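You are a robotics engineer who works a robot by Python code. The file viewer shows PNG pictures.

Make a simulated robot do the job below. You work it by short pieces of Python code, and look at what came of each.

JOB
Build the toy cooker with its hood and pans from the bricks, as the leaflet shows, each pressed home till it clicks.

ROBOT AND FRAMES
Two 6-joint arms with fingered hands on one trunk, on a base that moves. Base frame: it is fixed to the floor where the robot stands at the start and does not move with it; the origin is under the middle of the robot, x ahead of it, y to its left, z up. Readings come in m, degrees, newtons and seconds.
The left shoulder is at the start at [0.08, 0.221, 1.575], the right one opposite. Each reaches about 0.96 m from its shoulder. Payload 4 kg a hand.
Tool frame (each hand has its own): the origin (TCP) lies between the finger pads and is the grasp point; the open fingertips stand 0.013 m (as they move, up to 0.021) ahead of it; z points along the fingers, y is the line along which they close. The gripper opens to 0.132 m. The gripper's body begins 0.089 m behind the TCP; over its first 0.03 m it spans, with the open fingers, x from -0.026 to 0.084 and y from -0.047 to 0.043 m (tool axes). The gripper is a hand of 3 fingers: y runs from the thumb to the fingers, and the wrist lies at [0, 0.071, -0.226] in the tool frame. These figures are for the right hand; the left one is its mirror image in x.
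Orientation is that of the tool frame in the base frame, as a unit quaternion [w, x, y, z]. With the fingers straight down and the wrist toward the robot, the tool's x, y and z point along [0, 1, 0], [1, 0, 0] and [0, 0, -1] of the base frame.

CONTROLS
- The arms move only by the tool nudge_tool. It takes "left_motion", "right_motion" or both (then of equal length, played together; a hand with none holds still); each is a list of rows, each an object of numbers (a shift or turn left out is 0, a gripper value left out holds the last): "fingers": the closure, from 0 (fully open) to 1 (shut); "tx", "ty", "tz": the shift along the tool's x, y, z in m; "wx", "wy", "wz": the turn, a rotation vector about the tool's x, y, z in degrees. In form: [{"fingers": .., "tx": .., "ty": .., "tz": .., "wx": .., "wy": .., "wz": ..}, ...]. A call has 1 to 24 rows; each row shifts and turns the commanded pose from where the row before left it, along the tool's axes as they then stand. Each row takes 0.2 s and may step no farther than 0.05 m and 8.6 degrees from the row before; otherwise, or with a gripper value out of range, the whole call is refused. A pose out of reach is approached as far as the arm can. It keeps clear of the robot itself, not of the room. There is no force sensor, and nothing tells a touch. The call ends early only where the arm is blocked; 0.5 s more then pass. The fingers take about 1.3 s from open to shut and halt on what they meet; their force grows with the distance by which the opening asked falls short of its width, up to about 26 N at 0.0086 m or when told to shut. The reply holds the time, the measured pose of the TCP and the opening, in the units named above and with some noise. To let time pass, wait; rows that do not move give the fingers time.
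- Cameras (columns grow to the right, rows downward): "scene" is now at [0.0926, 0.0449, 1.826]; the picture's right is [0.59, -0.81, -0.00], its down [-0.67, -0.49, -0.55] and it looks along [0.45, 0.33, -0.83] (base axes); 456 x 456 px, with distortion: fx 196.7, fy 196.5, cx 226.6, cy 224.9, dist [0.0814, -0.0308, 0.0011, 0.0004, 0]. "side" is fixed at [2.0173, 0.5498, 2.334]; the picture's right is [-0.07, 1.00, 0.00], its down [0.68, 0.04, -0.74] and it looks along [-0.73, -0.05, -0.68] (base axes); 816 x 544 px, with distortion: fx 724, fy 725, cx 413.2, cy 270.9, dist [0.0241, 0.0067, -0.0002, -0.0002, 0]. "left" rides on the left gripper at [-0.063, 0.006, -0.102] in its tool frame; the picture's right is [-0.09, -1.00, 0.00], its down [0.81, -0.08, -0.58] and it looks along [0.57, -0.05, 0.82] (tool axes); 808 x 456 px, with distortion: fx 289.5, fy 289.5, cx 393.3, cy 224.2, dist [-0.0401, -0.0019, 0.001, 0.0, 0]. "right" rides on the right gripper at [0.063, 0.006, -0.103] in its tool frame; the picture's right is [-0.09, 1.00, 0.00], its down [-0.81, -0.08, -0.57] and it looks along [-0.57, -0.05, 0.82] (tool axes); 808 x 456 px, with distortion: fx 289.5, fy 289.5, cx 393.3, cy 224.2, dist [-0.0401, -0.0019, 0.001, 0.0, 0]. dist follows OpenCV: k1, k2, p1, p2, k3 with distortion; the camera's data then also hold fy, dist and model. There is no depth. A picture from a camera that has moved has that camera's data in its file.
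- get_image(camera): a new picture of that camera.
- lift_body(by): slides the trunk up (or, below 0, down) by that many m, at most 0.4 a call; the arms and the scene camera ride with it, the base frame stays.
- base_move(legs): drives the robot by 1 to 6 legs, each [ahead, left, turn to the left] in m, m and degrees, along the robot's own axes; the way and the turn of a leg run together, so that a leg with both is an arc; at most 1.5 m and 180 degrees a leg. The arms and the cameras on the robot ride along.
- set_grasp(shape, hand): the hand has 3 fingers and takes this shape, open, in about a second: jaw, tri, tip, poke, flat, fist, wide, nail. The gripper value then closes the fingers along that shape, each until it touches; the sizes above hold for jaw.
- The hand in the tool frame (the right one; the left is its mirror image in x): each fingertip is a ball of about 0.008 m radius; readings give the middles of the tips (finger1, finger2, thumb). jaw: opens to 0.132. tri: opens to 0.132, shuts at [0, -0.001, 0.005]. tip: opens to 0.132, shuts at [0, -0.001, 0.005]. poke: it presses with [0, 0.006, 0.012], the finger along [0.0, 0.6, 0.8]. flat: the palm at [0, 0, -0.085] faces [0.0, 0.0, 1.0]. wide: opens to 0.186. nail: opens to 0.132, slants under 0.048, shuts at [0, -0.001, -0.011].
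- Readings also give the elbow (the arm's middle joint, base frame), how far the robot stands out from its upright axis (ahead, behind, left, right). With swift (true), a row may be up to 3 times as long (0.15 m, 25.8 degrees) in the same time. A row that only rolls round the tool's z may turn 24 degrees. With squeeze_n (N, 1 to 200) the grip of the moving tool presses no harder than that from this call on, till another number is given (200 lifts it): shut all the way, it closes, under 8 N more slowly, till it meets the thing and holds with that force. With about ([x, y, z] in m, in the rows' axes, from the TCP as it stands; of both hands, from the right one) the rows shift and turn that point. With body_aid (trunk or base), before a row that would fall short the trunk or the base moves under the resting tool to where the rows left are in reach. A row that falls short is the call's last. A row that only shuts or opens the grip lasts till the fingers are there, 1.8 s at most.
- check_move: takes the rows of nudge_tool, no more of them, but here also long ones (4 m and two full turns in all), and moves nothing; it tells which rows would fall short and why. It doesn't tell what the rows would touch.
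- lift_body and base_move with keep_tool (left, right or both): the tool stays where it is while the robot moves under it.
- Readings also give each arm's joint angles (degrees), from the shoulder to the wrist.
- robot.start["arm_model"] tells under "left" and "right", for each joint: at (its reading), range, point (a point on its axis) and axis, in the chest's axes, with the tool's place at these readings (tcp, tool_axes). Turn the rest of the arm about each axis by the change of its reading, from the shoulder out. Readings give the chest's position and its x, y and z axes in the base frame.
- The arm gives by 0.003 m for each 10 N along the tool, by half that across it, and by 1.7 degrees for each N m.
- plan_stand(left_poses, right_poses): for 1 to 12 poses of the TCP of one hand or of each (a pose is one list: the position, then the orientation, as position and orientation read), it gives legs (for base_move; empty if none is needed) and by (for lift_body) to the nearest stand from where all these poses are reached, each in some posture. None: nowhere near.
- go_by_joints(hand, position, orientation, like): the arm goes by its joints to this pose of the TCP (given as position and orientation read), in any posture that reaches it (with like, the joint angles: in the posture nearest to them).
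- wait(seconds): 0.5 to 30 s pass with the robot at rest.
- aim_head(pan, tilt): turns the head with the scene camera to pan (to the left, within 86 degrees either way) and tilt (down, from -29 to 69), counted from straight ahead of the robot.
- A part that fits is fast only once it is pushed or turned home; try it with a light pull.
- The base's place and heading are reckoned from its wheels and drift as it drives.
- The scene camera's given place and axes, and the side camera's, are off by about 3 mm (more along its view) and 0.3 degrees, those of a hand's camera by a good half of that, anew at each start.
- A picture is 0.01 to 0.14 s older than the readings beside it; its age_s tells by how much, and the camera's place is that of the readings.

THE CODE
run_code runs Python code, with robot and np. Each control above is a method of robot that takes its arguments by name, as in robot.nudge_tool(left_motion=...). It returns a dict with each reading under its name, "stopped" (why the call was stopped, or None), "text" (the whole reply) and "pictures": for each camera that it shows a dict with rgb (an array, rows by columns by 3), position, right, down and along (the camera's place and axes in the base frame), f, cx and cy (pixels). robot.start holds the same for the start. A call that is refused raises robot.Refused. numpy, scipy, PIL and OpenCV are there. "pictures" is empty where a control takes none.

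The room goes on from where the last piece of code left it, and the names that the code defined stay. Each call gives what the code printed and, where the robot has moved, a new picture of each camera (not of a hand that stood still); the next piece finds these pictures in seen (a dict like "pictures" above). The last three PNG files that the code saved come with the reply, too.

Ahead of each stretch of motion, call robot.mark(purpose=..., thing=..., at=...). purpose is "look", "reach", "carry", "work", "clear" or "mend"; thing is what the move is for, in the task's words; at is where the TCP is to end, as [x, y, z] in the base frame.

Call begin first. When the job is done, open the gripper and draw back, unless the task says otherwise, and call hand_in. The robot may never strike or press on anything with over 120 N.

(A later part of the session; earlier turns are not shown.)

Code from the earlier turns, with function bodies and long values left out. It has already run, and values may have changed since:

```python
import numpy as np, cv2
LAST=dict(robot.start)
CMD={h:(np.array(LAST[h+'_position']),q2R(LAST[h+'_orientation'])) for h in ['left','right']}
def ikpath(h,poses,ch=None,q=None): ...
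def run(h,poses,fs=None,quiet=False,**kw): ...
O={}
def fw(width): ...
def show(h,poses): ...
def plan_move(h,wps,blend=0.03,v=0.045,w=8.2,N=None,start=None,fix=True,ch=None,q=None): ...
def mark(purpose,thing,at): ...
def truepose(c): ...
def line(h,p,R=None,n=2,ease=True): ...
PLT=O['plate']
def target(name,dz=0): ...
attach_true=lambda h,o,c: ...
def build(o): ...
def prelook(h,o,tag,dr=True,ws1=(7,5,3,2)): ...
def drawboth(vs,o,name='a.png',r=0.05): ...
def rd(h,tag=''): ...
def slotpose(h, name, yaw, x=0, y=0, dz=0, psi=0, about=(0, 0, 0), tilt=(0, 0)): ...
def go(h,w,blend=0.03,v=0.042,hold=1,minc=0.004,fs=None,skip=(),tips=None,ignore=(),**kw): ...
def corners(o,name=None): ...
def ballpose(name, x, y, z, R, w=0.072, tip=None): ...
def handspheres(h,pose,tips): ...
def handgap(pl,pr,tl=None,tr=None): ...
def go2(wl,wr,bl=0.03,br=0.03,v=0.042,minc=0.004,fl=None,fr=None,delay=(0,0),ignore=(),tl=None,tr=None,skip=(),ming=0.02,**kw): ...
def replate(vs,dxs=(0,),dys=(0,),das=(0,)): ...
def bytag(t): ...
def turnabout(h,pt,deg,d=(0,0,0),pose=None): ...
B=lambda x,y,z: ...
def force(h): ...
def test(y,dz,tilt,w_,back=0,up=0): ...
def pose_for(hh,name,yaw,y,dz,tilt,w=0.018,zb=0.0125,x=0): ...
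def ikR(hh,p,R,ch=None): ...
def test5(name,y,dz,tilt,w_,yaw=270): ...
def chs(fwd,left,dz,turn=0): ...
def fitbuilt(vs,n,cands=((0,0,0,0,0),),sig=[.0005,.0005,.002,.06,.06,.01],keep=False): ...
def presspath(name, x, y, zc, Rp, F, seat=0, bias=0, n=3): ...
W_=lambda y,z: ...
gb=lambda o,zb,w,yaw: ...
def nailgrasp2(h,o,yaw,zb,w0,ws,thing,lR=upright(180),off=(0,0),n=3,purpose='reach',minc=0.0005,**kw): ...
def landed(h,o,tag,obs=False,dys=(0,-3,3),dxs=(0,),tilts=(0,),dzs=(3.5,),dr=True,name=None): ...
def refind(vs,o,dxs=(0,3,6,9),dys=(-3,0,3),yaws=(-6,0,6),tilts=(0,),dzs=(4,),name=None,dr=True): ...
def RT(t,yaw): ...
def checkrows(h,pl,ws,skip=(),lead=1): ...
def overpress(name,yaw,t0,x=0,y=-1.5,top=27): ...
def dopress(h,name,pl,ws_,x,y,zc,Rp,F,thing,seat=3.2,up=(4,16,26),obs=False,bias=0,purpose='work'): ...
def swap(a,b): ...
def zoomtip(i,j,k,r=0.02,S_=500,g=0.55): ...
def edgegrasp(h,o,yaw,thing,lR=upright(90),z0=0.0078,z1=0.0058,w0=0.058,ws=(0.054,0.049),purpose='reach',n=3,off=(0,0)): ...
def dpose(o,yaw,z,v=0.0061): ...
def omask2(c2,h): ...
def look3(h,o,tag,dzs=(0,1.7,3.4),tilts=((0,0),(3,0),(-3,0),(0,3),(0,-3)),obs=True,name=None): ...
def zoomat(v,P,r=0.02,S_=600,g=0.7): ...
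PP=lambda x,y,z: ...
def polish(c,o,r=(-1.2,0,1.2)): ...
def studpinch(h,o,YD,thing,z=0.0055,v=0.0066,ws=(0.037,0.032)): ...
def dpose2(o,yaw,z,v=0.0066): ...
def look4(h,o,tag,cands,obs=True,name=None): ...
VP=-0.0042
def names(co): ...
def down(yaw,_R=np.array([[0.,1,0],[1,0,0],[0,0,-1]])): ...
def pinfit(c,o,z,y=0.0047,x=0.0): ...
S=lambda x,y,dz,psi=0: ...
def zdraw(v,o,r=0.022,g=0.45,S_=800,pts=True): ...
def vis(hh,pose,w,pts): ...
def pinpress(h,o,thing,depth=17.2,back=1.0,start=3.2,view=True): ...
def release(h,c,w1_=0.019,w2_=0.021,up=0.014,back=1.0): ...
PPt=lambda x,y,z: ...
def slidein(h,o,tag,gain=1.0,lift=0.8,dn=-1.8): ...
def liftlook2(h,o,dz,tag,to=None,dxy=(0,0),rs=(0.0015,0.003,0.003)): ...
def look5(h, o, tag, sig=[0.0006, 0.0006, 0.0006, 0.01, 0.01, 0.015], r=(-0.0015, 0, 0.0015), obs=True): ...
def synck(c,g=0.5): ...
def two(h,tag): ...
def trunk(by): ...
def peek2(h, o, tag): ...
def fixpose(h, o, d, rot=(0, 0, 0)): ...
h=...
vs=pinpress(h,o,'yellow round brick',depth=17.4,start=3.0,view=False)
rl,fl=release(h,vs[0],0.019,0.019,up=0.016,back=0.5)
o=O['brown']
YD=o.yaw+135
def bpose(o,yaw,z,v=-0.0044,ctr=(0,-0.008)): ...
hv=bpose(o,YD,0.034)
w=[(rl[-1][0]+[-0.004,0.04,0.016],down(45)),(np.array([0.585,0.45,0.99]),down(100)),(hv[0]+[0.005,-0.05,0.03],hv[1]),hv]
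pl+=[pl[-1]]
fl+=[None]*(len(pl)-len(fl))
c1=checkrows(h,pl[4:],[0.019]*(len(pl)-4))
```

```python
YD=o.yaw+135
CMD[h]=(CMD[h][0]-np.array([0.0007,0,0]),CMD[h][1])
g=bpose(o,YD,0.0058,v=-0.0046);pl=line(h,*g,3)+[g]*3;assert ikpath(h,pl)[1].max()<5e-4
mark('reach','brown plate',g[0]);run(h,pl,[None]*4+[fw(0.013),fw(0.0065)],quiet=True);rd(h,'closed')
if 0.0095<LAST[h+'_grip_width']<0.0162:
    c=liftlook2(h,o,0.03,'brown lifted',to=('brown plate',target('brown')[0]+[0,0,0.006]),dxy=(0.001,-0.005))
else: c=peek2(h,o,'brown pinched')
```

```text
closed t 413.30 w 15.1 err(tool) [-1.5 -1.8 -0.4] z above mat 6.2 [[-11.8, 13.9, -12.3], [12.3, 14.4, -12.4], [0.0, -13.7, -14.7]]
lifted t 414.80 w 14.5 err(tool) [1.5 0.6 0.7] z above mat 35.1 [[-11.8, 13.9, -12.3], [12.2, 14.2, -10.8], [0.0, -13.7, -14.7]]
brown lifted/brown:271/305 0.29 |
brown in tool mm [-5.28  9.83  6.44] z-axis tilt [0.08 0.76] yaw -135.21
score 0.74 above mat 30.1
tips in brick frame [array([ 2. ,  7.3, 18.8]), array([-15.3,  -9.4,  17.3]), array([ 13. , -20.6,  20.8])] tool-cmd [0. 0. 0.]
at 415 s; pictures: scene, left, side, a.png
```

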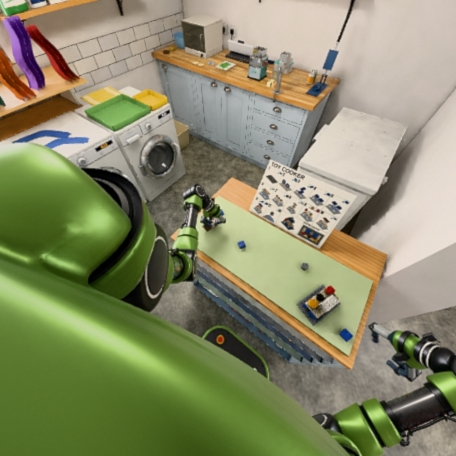

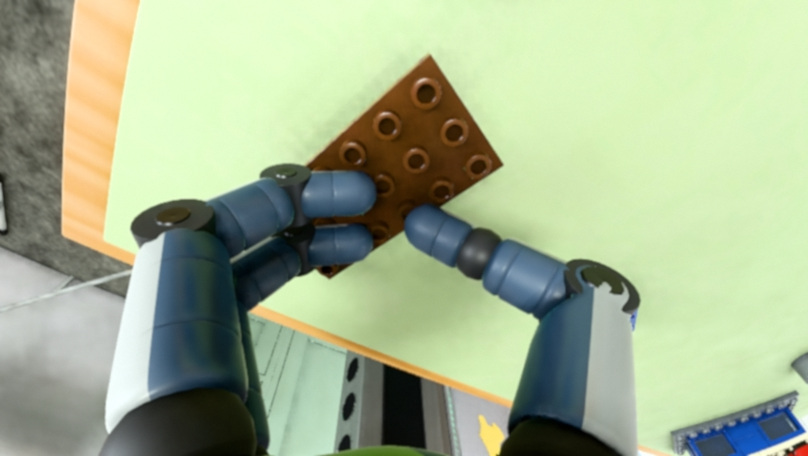

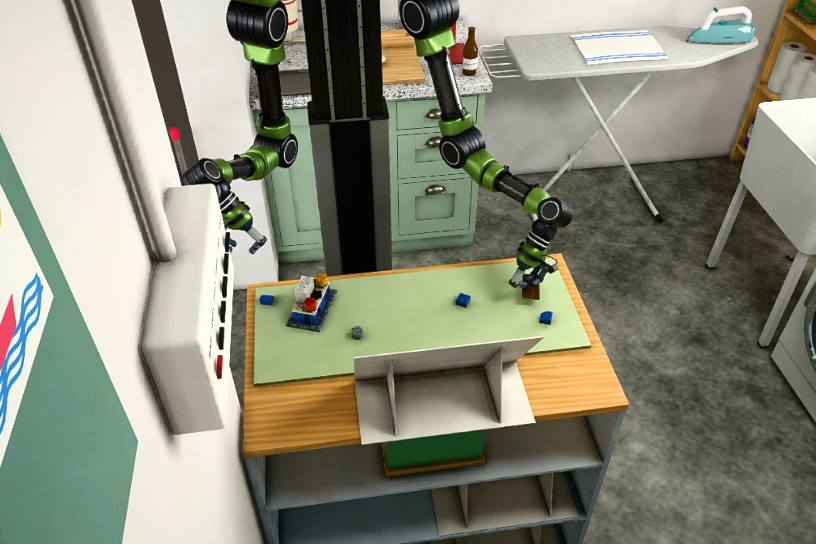

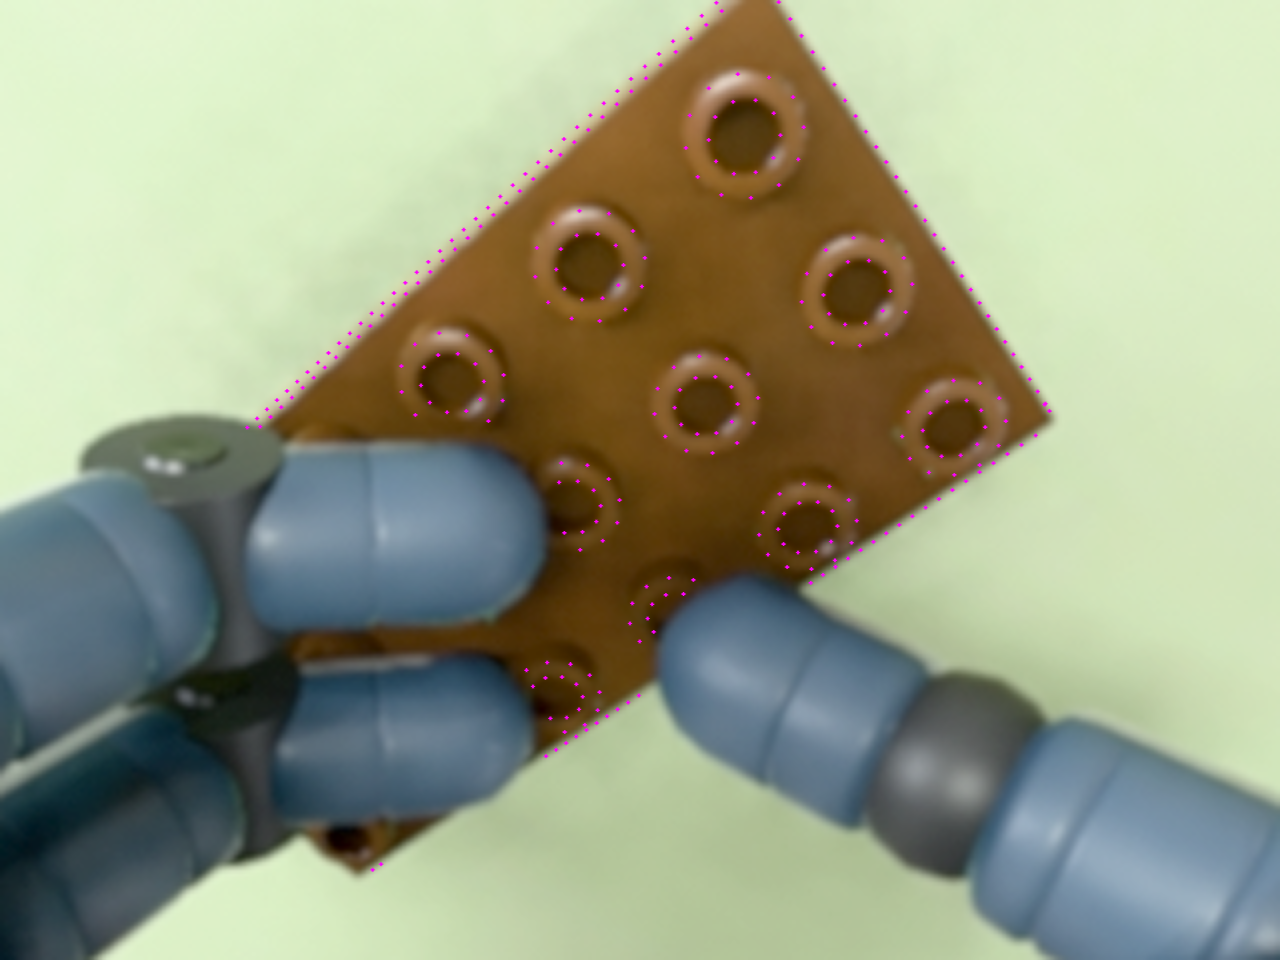

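```python
YL=PLT.yaw+135
hv=S(0,0,10);pa,Ra=CMD[h]
w=[(pa+[0.012,-0.09,0.06],Ra),(np.array([0.60,0.36,1.022]),hv[1]),(hv[0]+[-0.003,0.03,0.02],hv[1]),hv]
pl=plan_move(h,w,blend=0.03,v=0.04);g_=handgap(pl,[CMD['right']]*len(pl));print(g_)
if g_[0]>0.02:
    ok=go(h,w,minc=0.003,v=0.04,blend=0.03)
    if ok: vs=look5(h,o,'brown hover slot')
```

```text
(np.float64(0.03515349257198072), 16)
left 18 rows; max err 0.0000 q4 min 77 q6 min -95.9 q7 [ 89. 153.] bad rows [] z min 0.941
clear mm: wh2 5.8 held@16.0 | red 18.6 held@16.0 | yel 18.6 held@16.0 | wh1 25.0 held@16.0
left t=419.6 pos [0.6312 0.162  0.9988] err mm [-0.   1.1  1.6] rot err [-0.67 -0.18  0.31] grip 0.0144 q [-42.3, 18.0, 0.0, 82.5, 17.1, -64.2, 153.6] chest z 1.545 stopped None
left score 0.76 [1.9 0.4 0.  1.6 0.3 1.7]
right score 0.69 [ 0.5  1.  -0.1  1.3 -1.2 -0.7]
brown hover slot/brown:290/306 0.29 | brown hover slot/plate:322/332 0.33 | brown hover slot obs/brown:219/228 0.25 | brown hover slot obs/plate:552/575 0.33 |
ERR (array([ 0.34,  1.11, 11.3 ]), array([-0.46, -0.08, -0.03])) | plate [0.6309 0.1797 0.8913] -9.25 | tool-cmd [-0.07  0.58  1.12] in tool [-5.73  9.97  6.11]
at 420 s; pictures: scene, left, side, a.png
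```

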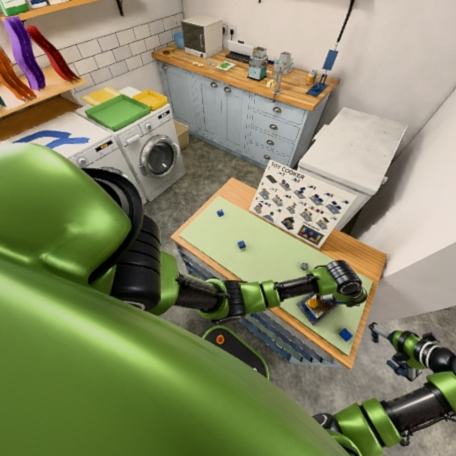

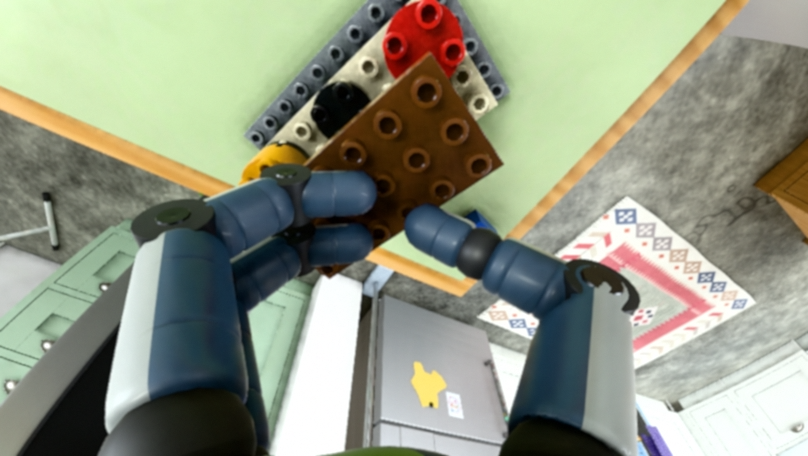

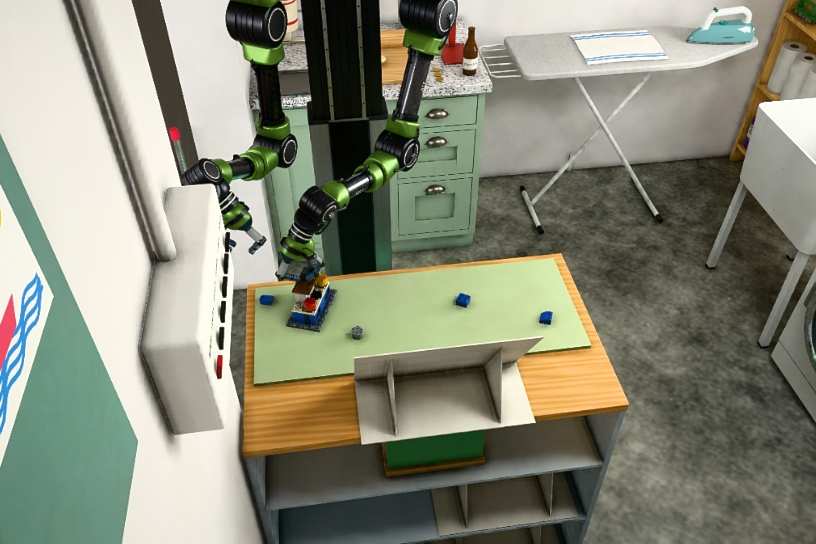

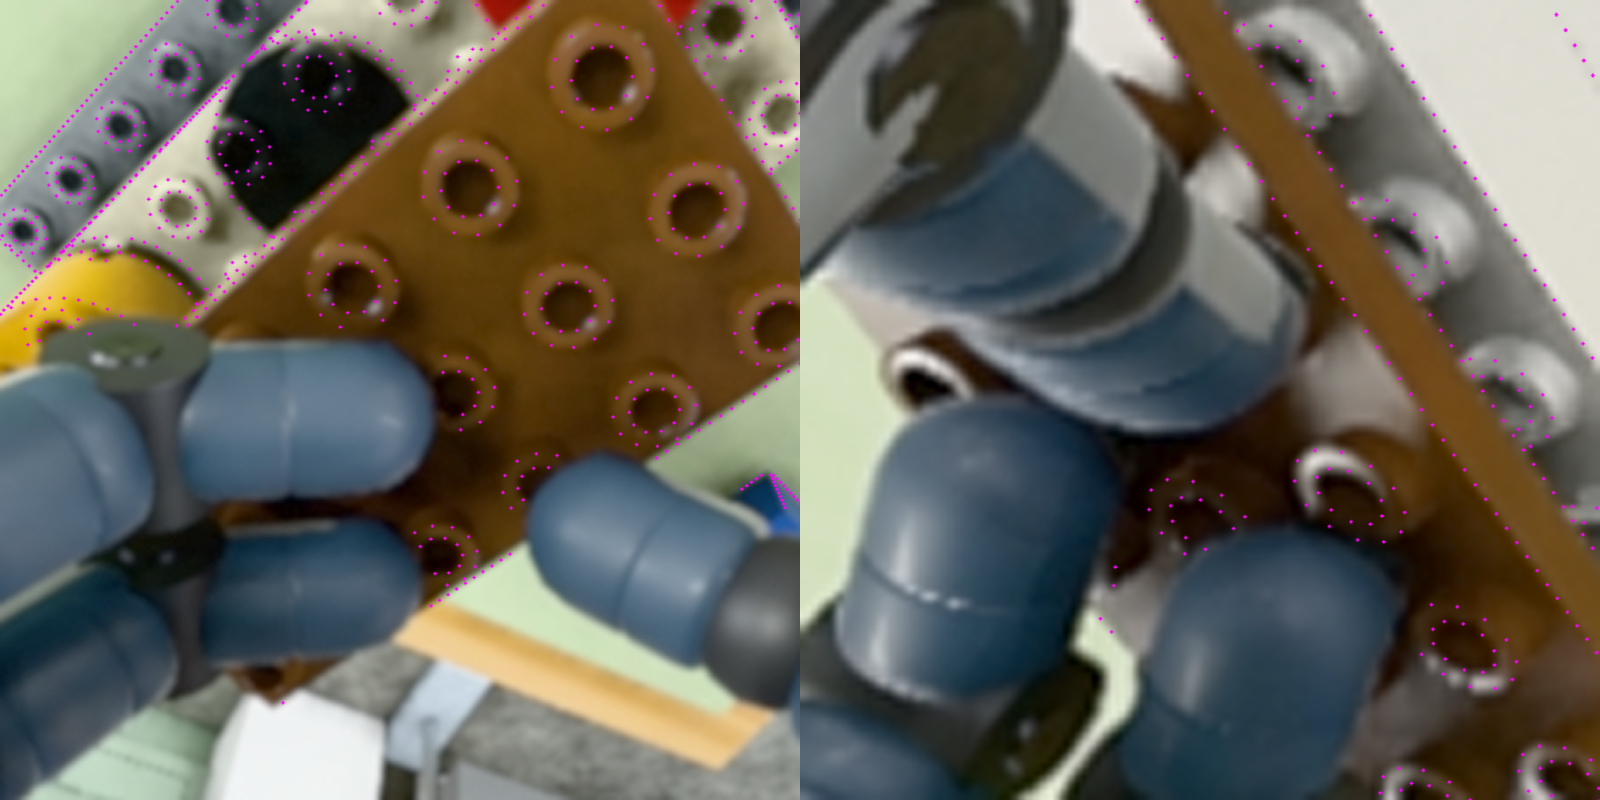

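```python
attach_true(h,o,vs[0]);synck(vs[0],0.6)
pl=[S(0,0,8),S(0,0,5.8),S(0,0,5.2)];run(h,pl,quiet=True);rd(h)
vs=look5(h,o,'brown low')
```

```text
t 420.60 w 14.4 err(tool) [-2.   0.8 -0.8] z above mat 101.6 [[-11.8, 13.9, -12.3], [12.2, 14.2, -10.8], [0.0, -13.7, -14.7]]
left score 0.76 [-0.2  0.7  1.1  1.7 -1.   0.9]
right score 0.69 [ 0.6  0.9  0.1  1.5 -0.7 -1.6]
brown low/brown:290/307 0.30 | brown low/plate:315/322 0.33 | brown low obs/brown:201/213 0.21 | brown low obs/plate:545/575 0.31 |
ERR (array([0.24, 1.22, 6.7 ]), array([ 0.24, -0.15, -0.04])) | plate [0.631  0.1797 0.8913] -9.28 | tool-cmd [0.34 1.29 1.56] in tool [-5.7   9.92  6.16]
at 421 s; pictures: scene, left, side, a.png
```

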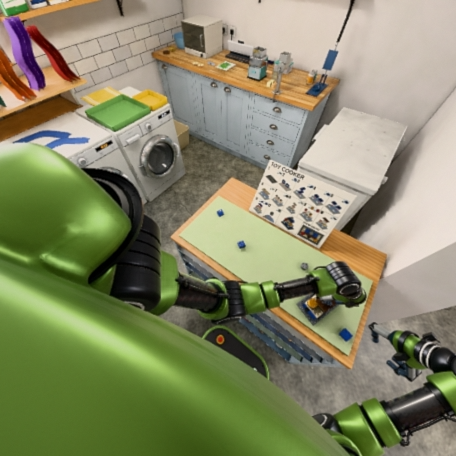

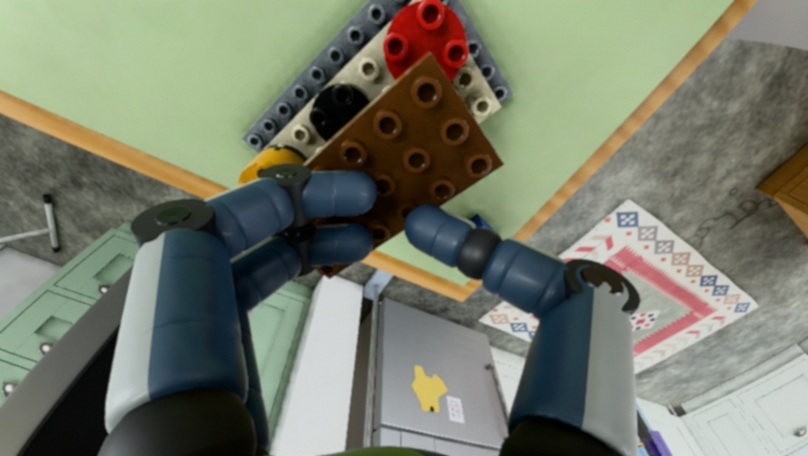

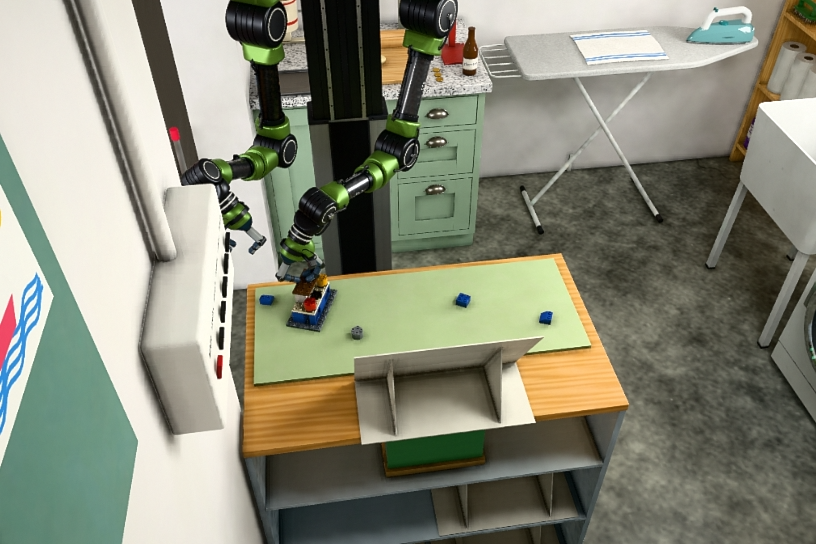

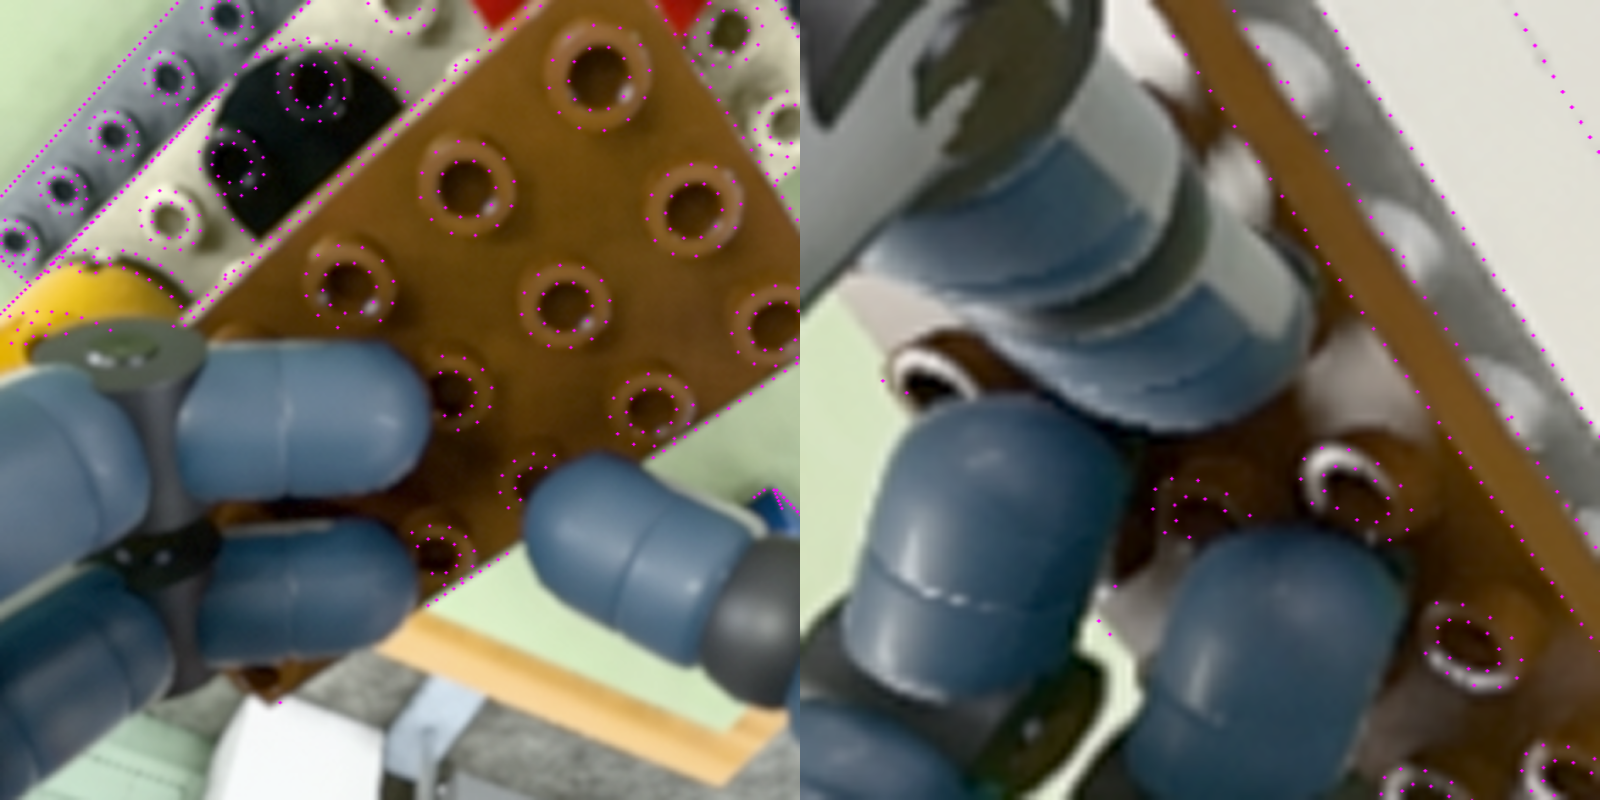

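```python
attach_true(h,o,vs[0])
pl=[fixpose(h,o,[-0.2,-1.1,-1.2],(-0.15,0.1,0)),fixpose(h,o,[-0.2,-1.15,-2.3],(-0.15,0.1,0)),fixpose(h,o,[-0.2,-1.15,-3.9],(-0.15,0.1,0))];run(h,pl,quiet=True);rd(h)
vs=look5(h,o,'brown set')
```

```text
t 421.60 w 14.4 err(tool) [-2.5  0.9 -2.8] z above mat 99.7 [[-11.8, 13.9, -12.3], [12.2, 14.2, -10.8], [0.0, -13.7, -14.7]]
left score 0.77 [-0.2  1.1  0.5  1.1 -1.1  1.1]
right score 0.68 [ 0.6  0.9  0.3  1.6 -0.4 -1.5]
brown set/brown:296/307 0.32 | brown set/plate:311/319 0.41 | brown set obs/brown:212/219 0.24 | brown set obs/plate:548/575 0.27 |
ERR (array([-0.04, -0.04,  3.85]), array([0.32, 0.09, 0.04])) | plate [0.6312 0.18   0.8913] -9.28 | tool-cmd [0.49 1.43 2.4 ] in tool [-5.68  9.98  6.01]
at 422 s; pictures: scene, side, a.png
```

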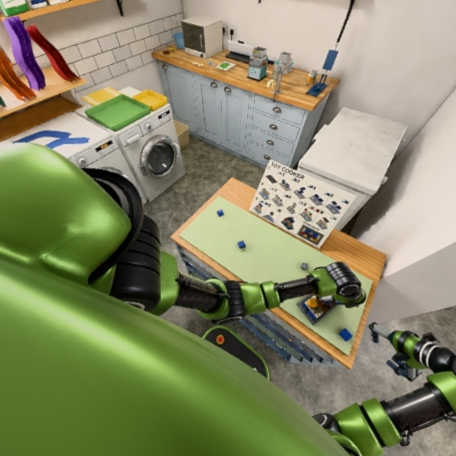

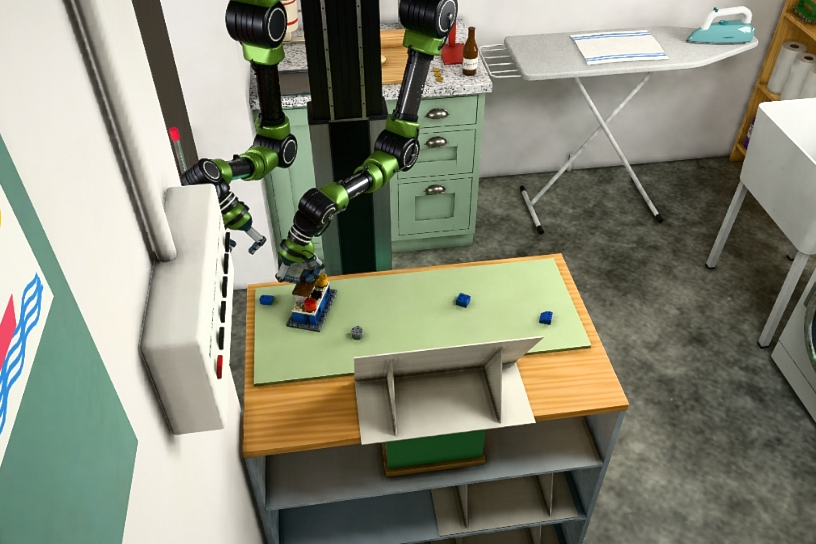

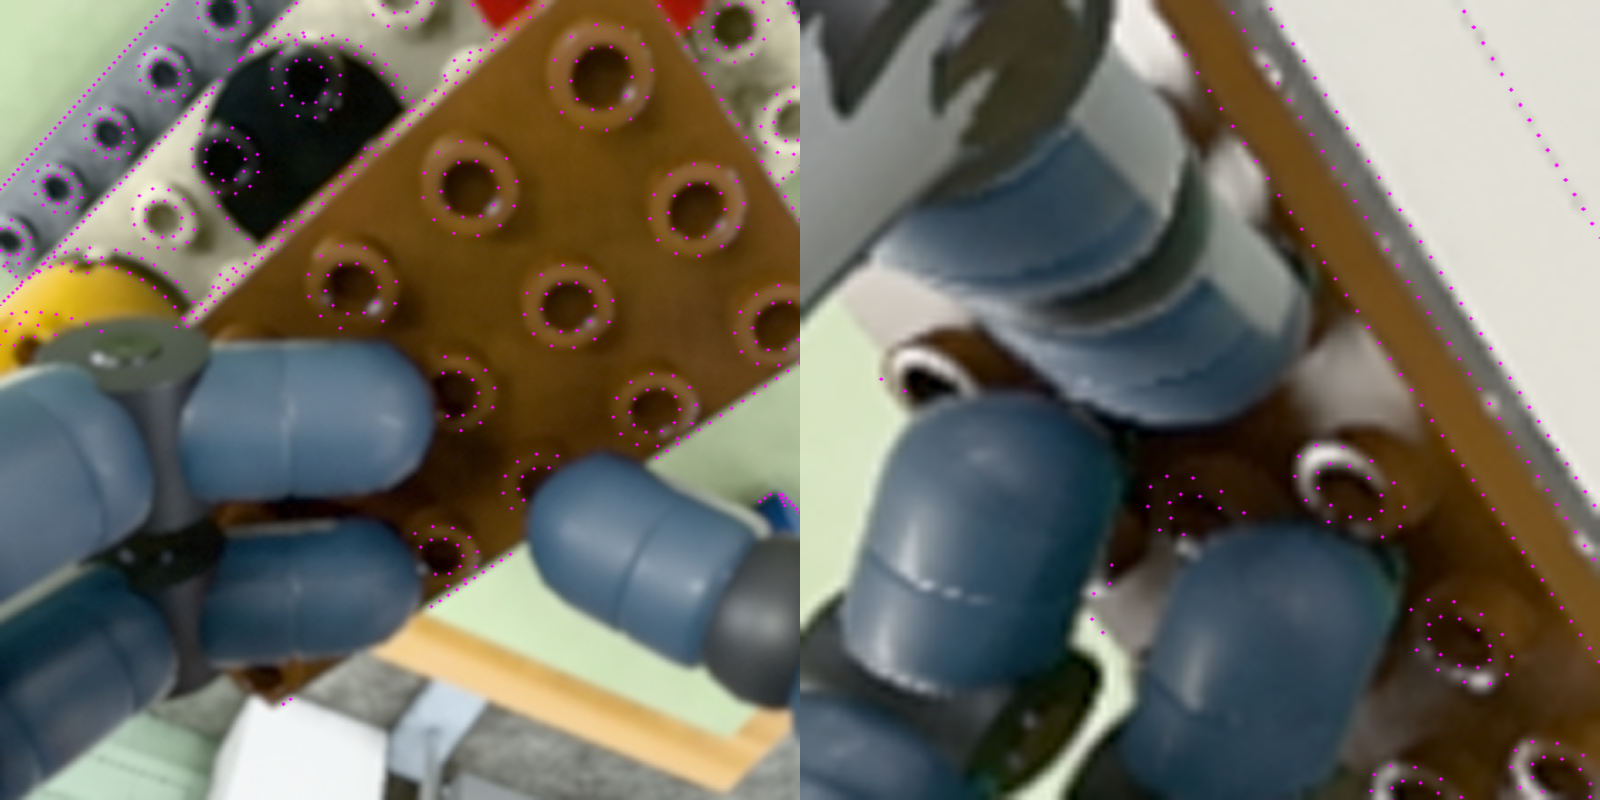

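```python
vs=pinpress(h,o,'brown plate',depth=19.7,start=2.8,view=False);drawboth(vs,o)
```

```text
t 423.10 w 17.4 err(tool) [ -1.8   0.2 -19.8] z above mat 94.2 [[-11.3, 14.8, -12.8], [12.5, 15.2, -12.6], [-0.5, -13.5, -15.0]]
F 66
search plate 0.73 [0.6315 0.1803 0.8913] -9.3
plate [0.6315 0.1799 0.8913] -9.43 score 0.74
tips rel slot [array([ 1.5,  6.3, 16.8]), array([-15.6, -10.2,  16.5]), array([ 13.9, -21.4,  18.8])]
true-cmd [ 1.   1.2 19. ]
  cand (0, 0, 0, 0, 0) (array([-0.01, -0.04,  0.05]), array([ 0.09,  0.15, -0.  ])) score 0.71
  cand (0, 1.6, 0, 0, 0) (array([-0.01, -0.04,  0.08]), array([ 0.21,  0.17, -0.01])) score 0.73
  cand (0, 3.2, 0, 0, 0) (array([-0.11,  0.07,  2.59]), array([ 0.36,  1.09, -0.08])) score 0.35
best brown (array([-0.01, -0.04,  0.08]), array([ 0.21,  0.17, -0.01]))
at 423 s; pictures: scene, right, left, side, a.png
```

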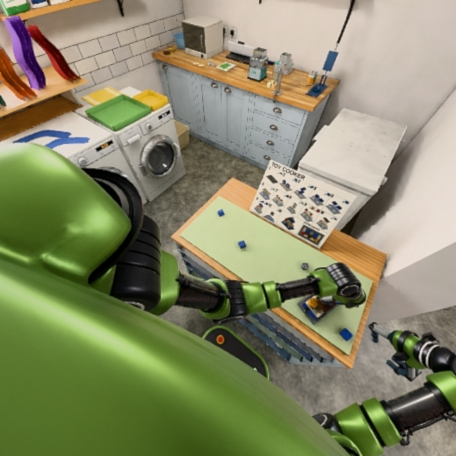

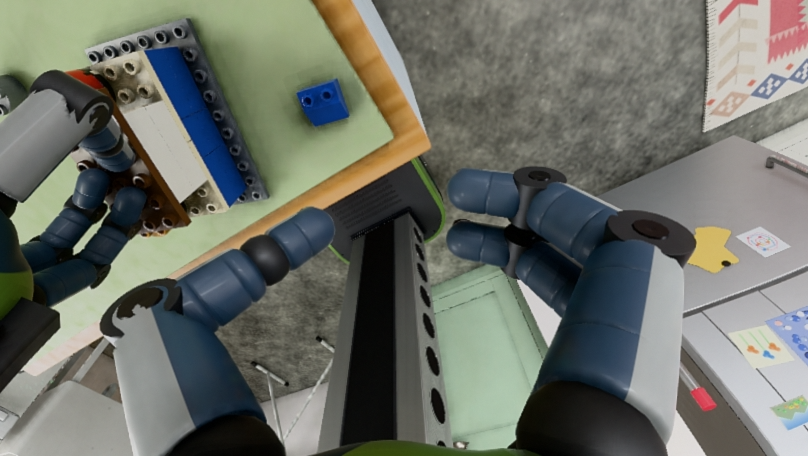

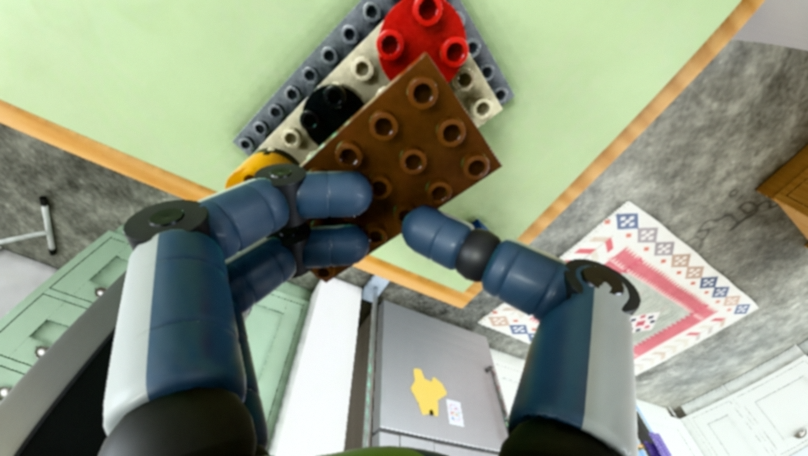

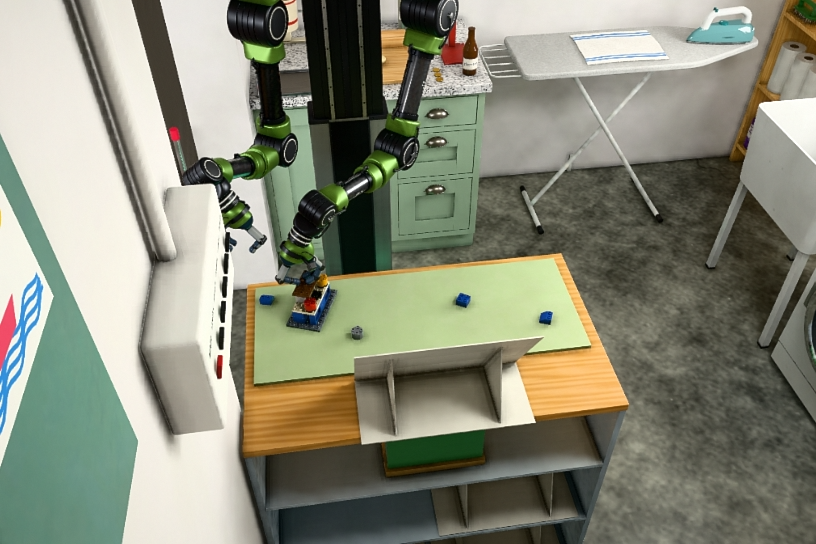

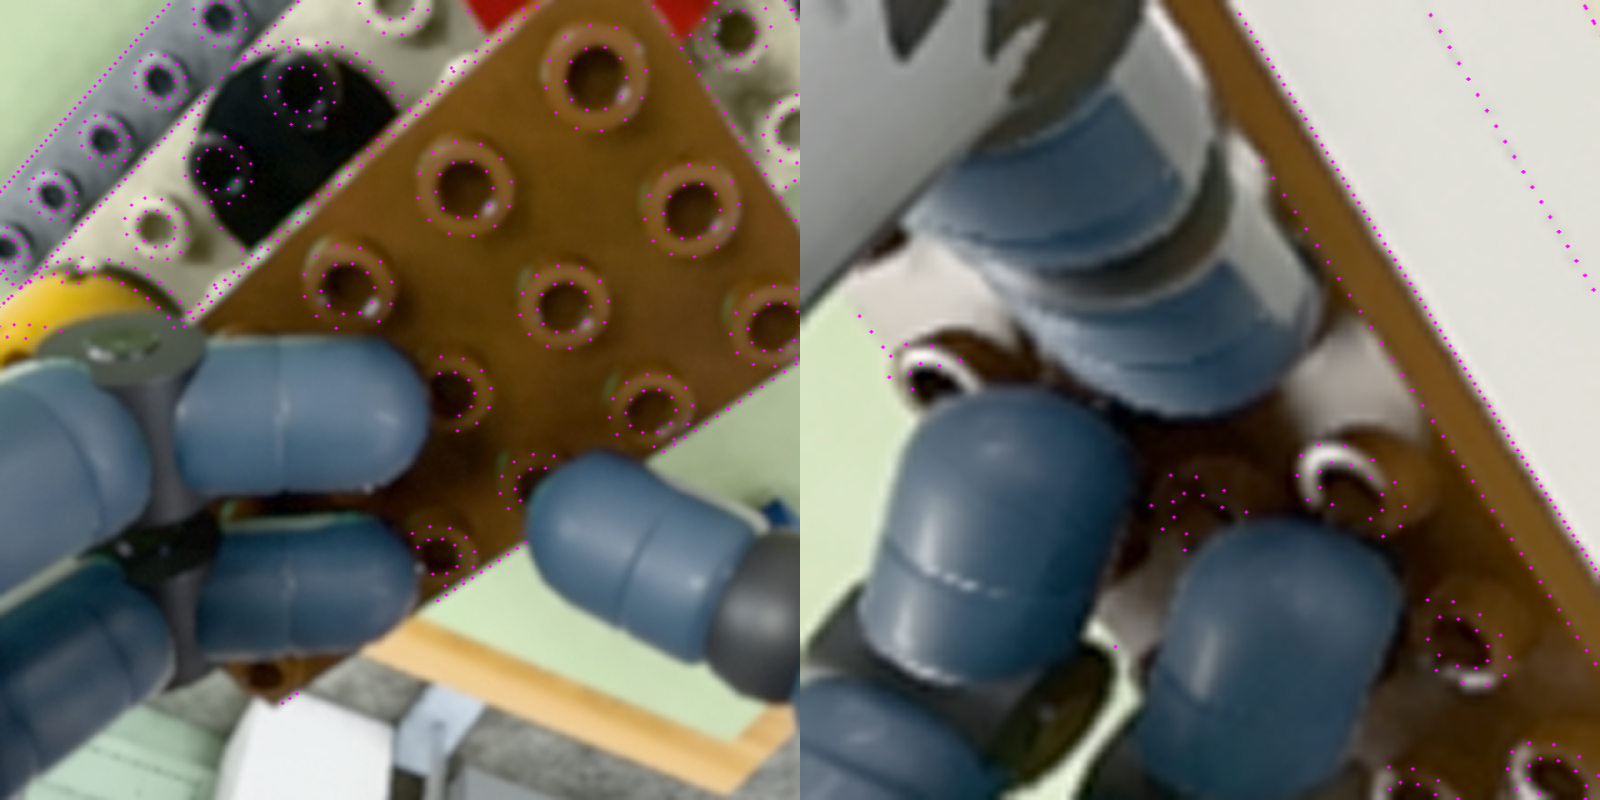

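```python
build(O['brown'])
rl,fl=release(h,vs[0],0.0175,0.018,up=0.014,back=1.0)
# the commanded pose stood 1.5 mm under the true one already before the press
rl=[(p_-np.array([0,0,0.0010 if i in(1,2,3) else 0]),R_q) for i,(p_,R_q) in enumerate(rl)]
o=O['b22'];YD=o.yaw+135;hv=dpose(o,YD,0.0185+0.028,VP)
w=[(rl[-1][0]+[-0.004,0.04,0.014],rl[-1][1]),(hv[0]+[0.005,-0.06,0.03],hv[1]),hv]
pl=rl+plan_move(h,w,start=rl[-1],v=0.042);pl+=[pl[-1]];fl+=[None]*(len(pl)-len(fl));fl[8]=fw(0.0212)
show(h,pl);c1=checkrows(h,pl[4:],[0.021]*(len(pl)-4));print(handgap(pl,[CMD['right']]*len(pl)))
if c1>0.003 and ikpath(h,pl)[1].max()<5e-4:
    mark('reach','blue 2x2 brick',hv[0]);run(h,pl,fl);c=prelook(h,o,'b22 hover')
```

```text
left 18 rows; max err 0.0000 q4 min 77 q6 min -93.5 q7 [152.  91.] bad rows [] z min 0.938
rows clear: brown 9.6 T0.0.00@0 w21 | wh2 15.9 T0.0.00@0 w21 | b22 25.4 T0.0.00@12 w21 | yel 35.0 f0.0.00@0 w21 ik 0.0
(np.float64(0.033761448679982375), 3)
left t=427.9 pos [0.5859 0.5946 0.9412] err mm [1.8 2.  3.4] rot err [ 0.2   0.16 -0.06] grip 0.0209 q [13.5, 8.2, 0.0, 86.1, 40.0, -94.3, 91.3] chest z 1.5448 stopped None
b22 hover/b22:168/178 0.19 |
b22 [0.5814 0.5959 0.8913] yaw -20.99 moved mm [-1.  -0.6  0. ] deg 0.3 dl [ 0.   0.1 -0.1 -0.   0.   0. ]
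true-cmd mm [0.61 1.46 2.74] deg [0.09 0.05 0.05] | true-meas [-1.23 -0.52 -0.69]
at 428 s; pictures: scene, right, left, side, a.png
```

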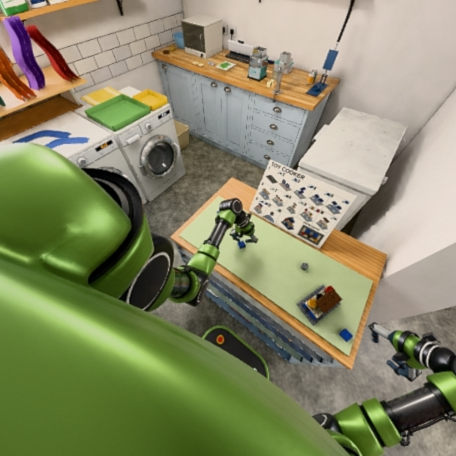

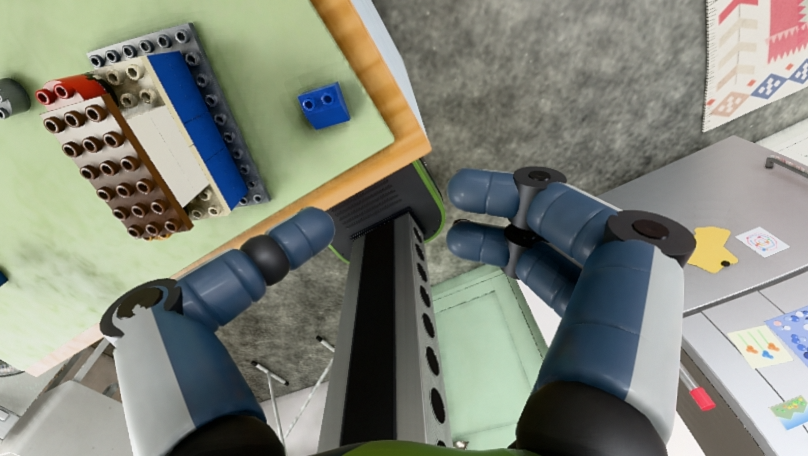

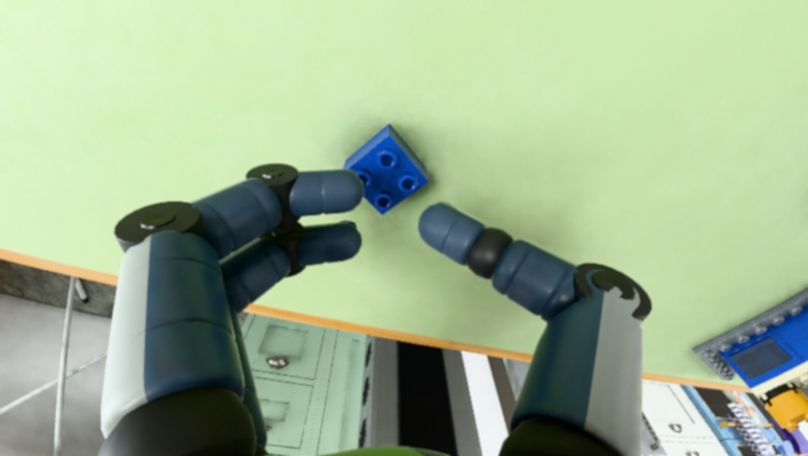

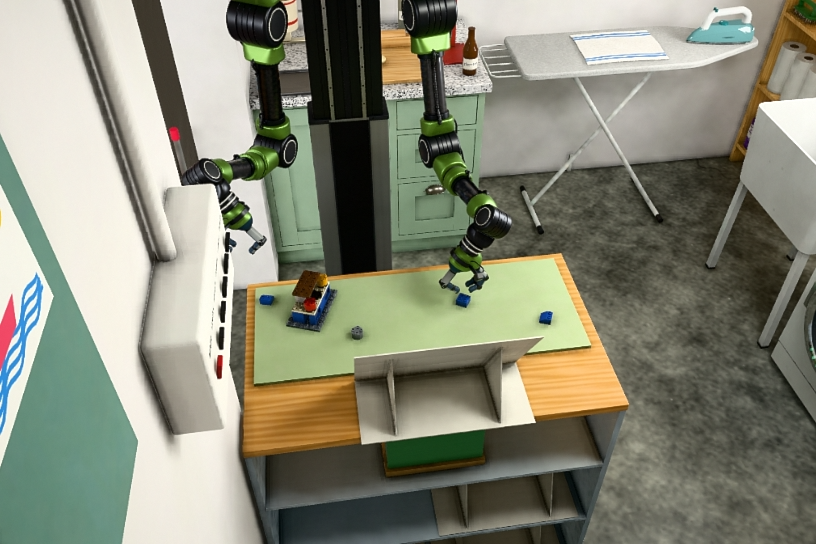

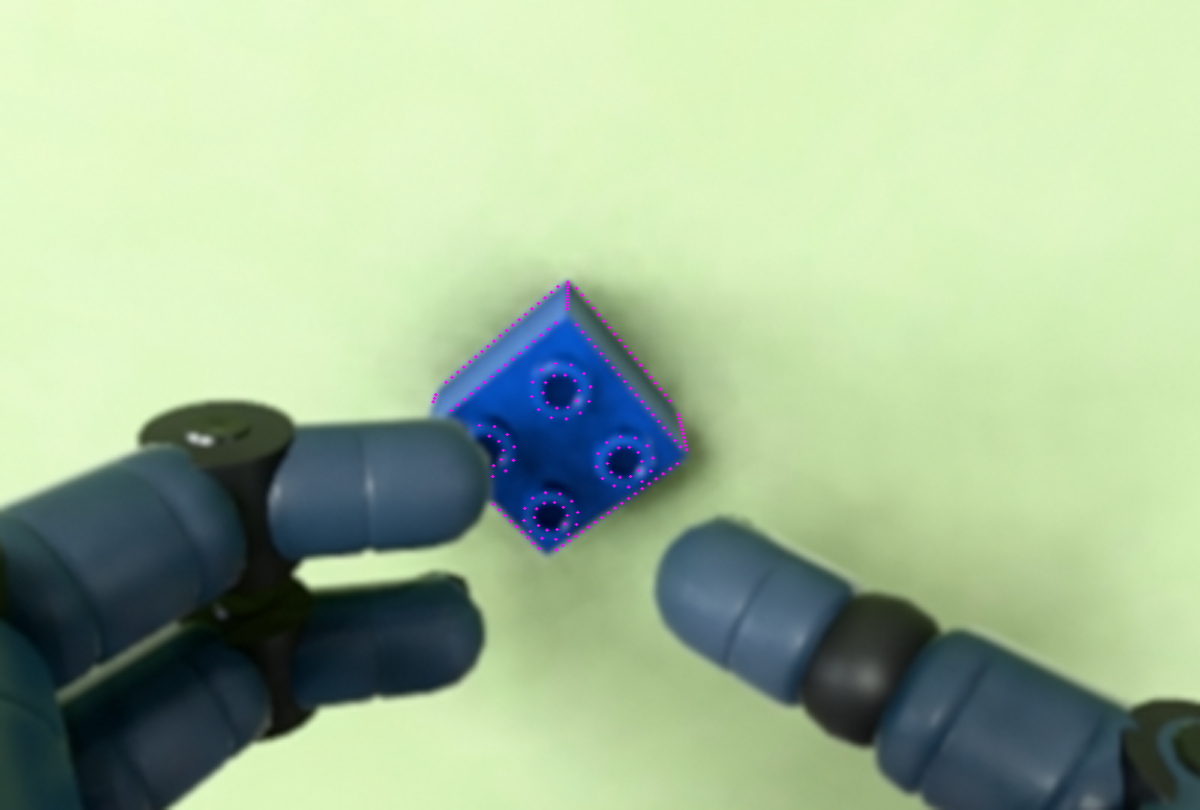

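```python
YD=o.yaw+135;g=dpose(o,YD,0.0128+0.0066,-0.0046);pl=line(h,*g,3)+[g];assert ikpath(h,pl)[1].max()<5e-4
mark('reach','blue 2x2 brick',g[0]);run(h,pl,quiet=True);rd(h)
c=peek2(h,o,'b22 down')
def closeon(h,o,c,want=(0,0.0046,0.0187),ws=(0.014,0.0065),lim=0.0025):
    p_,R_t=truepose(c);d=R_t.T@(o.p-p_)-np.array(want);print('shift',(d*1000).round(1))
    if np.abs(d).max()>lim: return False
    q=(CMD[h][0]+CMD[h][1]@d,CMD[h][1]);run(h,[q]*(1+len(ws)),[None]+[fw(w) for w in ws],quiet=True);rd(h,'closed');return True
if closeon(h,o,c) and 0.0095<LAST[h+'_grip_width']<0.0162:
    c=liftlook2(h,o,0.03,'b22 lifted',to=('blue 2x2 brick',target('b22')[0]+[0,0,0.0186]),dxy=(0.001,-0.005))
```

```text
t 428.90 w 20.9 err(tool) [-1.2  0.6  0.3] z above mat 19.1 [[-12.0, 19.9, -10.8], [13.1, 18.2, -11.1], [-0.5, -19.1, -11.6]]
part in tool [ 0.1  4.3 19.8] dl [-0.  -0.2  0.3  0.4  0.1  0.1]
tips in brick frame [array([-2.3, 19.5, 30.7]), array([-18.9,   0.6,  31. ]), array([ 17. , -16.3,  31.3])] tool-cmd [1.4 1.4 0.4]
shift [ 0.1 -0.3  1.1]
closed t 430.30 w 13.0 err(tool) [-1.7  0.5 -0.7] z above mat 18.9 [[-12.2, 13.6, -10.6], [12.3, 14.4, -11.6], [0.0, -14.1, -13.0]]
lifted t 431.80 w 12.6 err(tool) [-0.8  0.2 -0.3] z above mat 48.5 [[-12.2, 13.6, -10.6], [12.3, 14.4, -11.6], [0.0, -14.1, -13.0]]
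b22 lifted/b22:101/105 0.20 |
b22 in tool mm [ 0.6   4.82 20.08] z-axis tilt [-0.97 -0.54] yaw -134.99
score 0.70 above mat 27.9
tips in brick frame [array([ 2.3, 15.1, 30.8]), array([-15.6,  -1.7,  31.4]), array([ 13.2, -13.1,  33.3])] tool-cmd [0. 0. 0.]
at 432 s; pictures: scene, left, side, a.png
```

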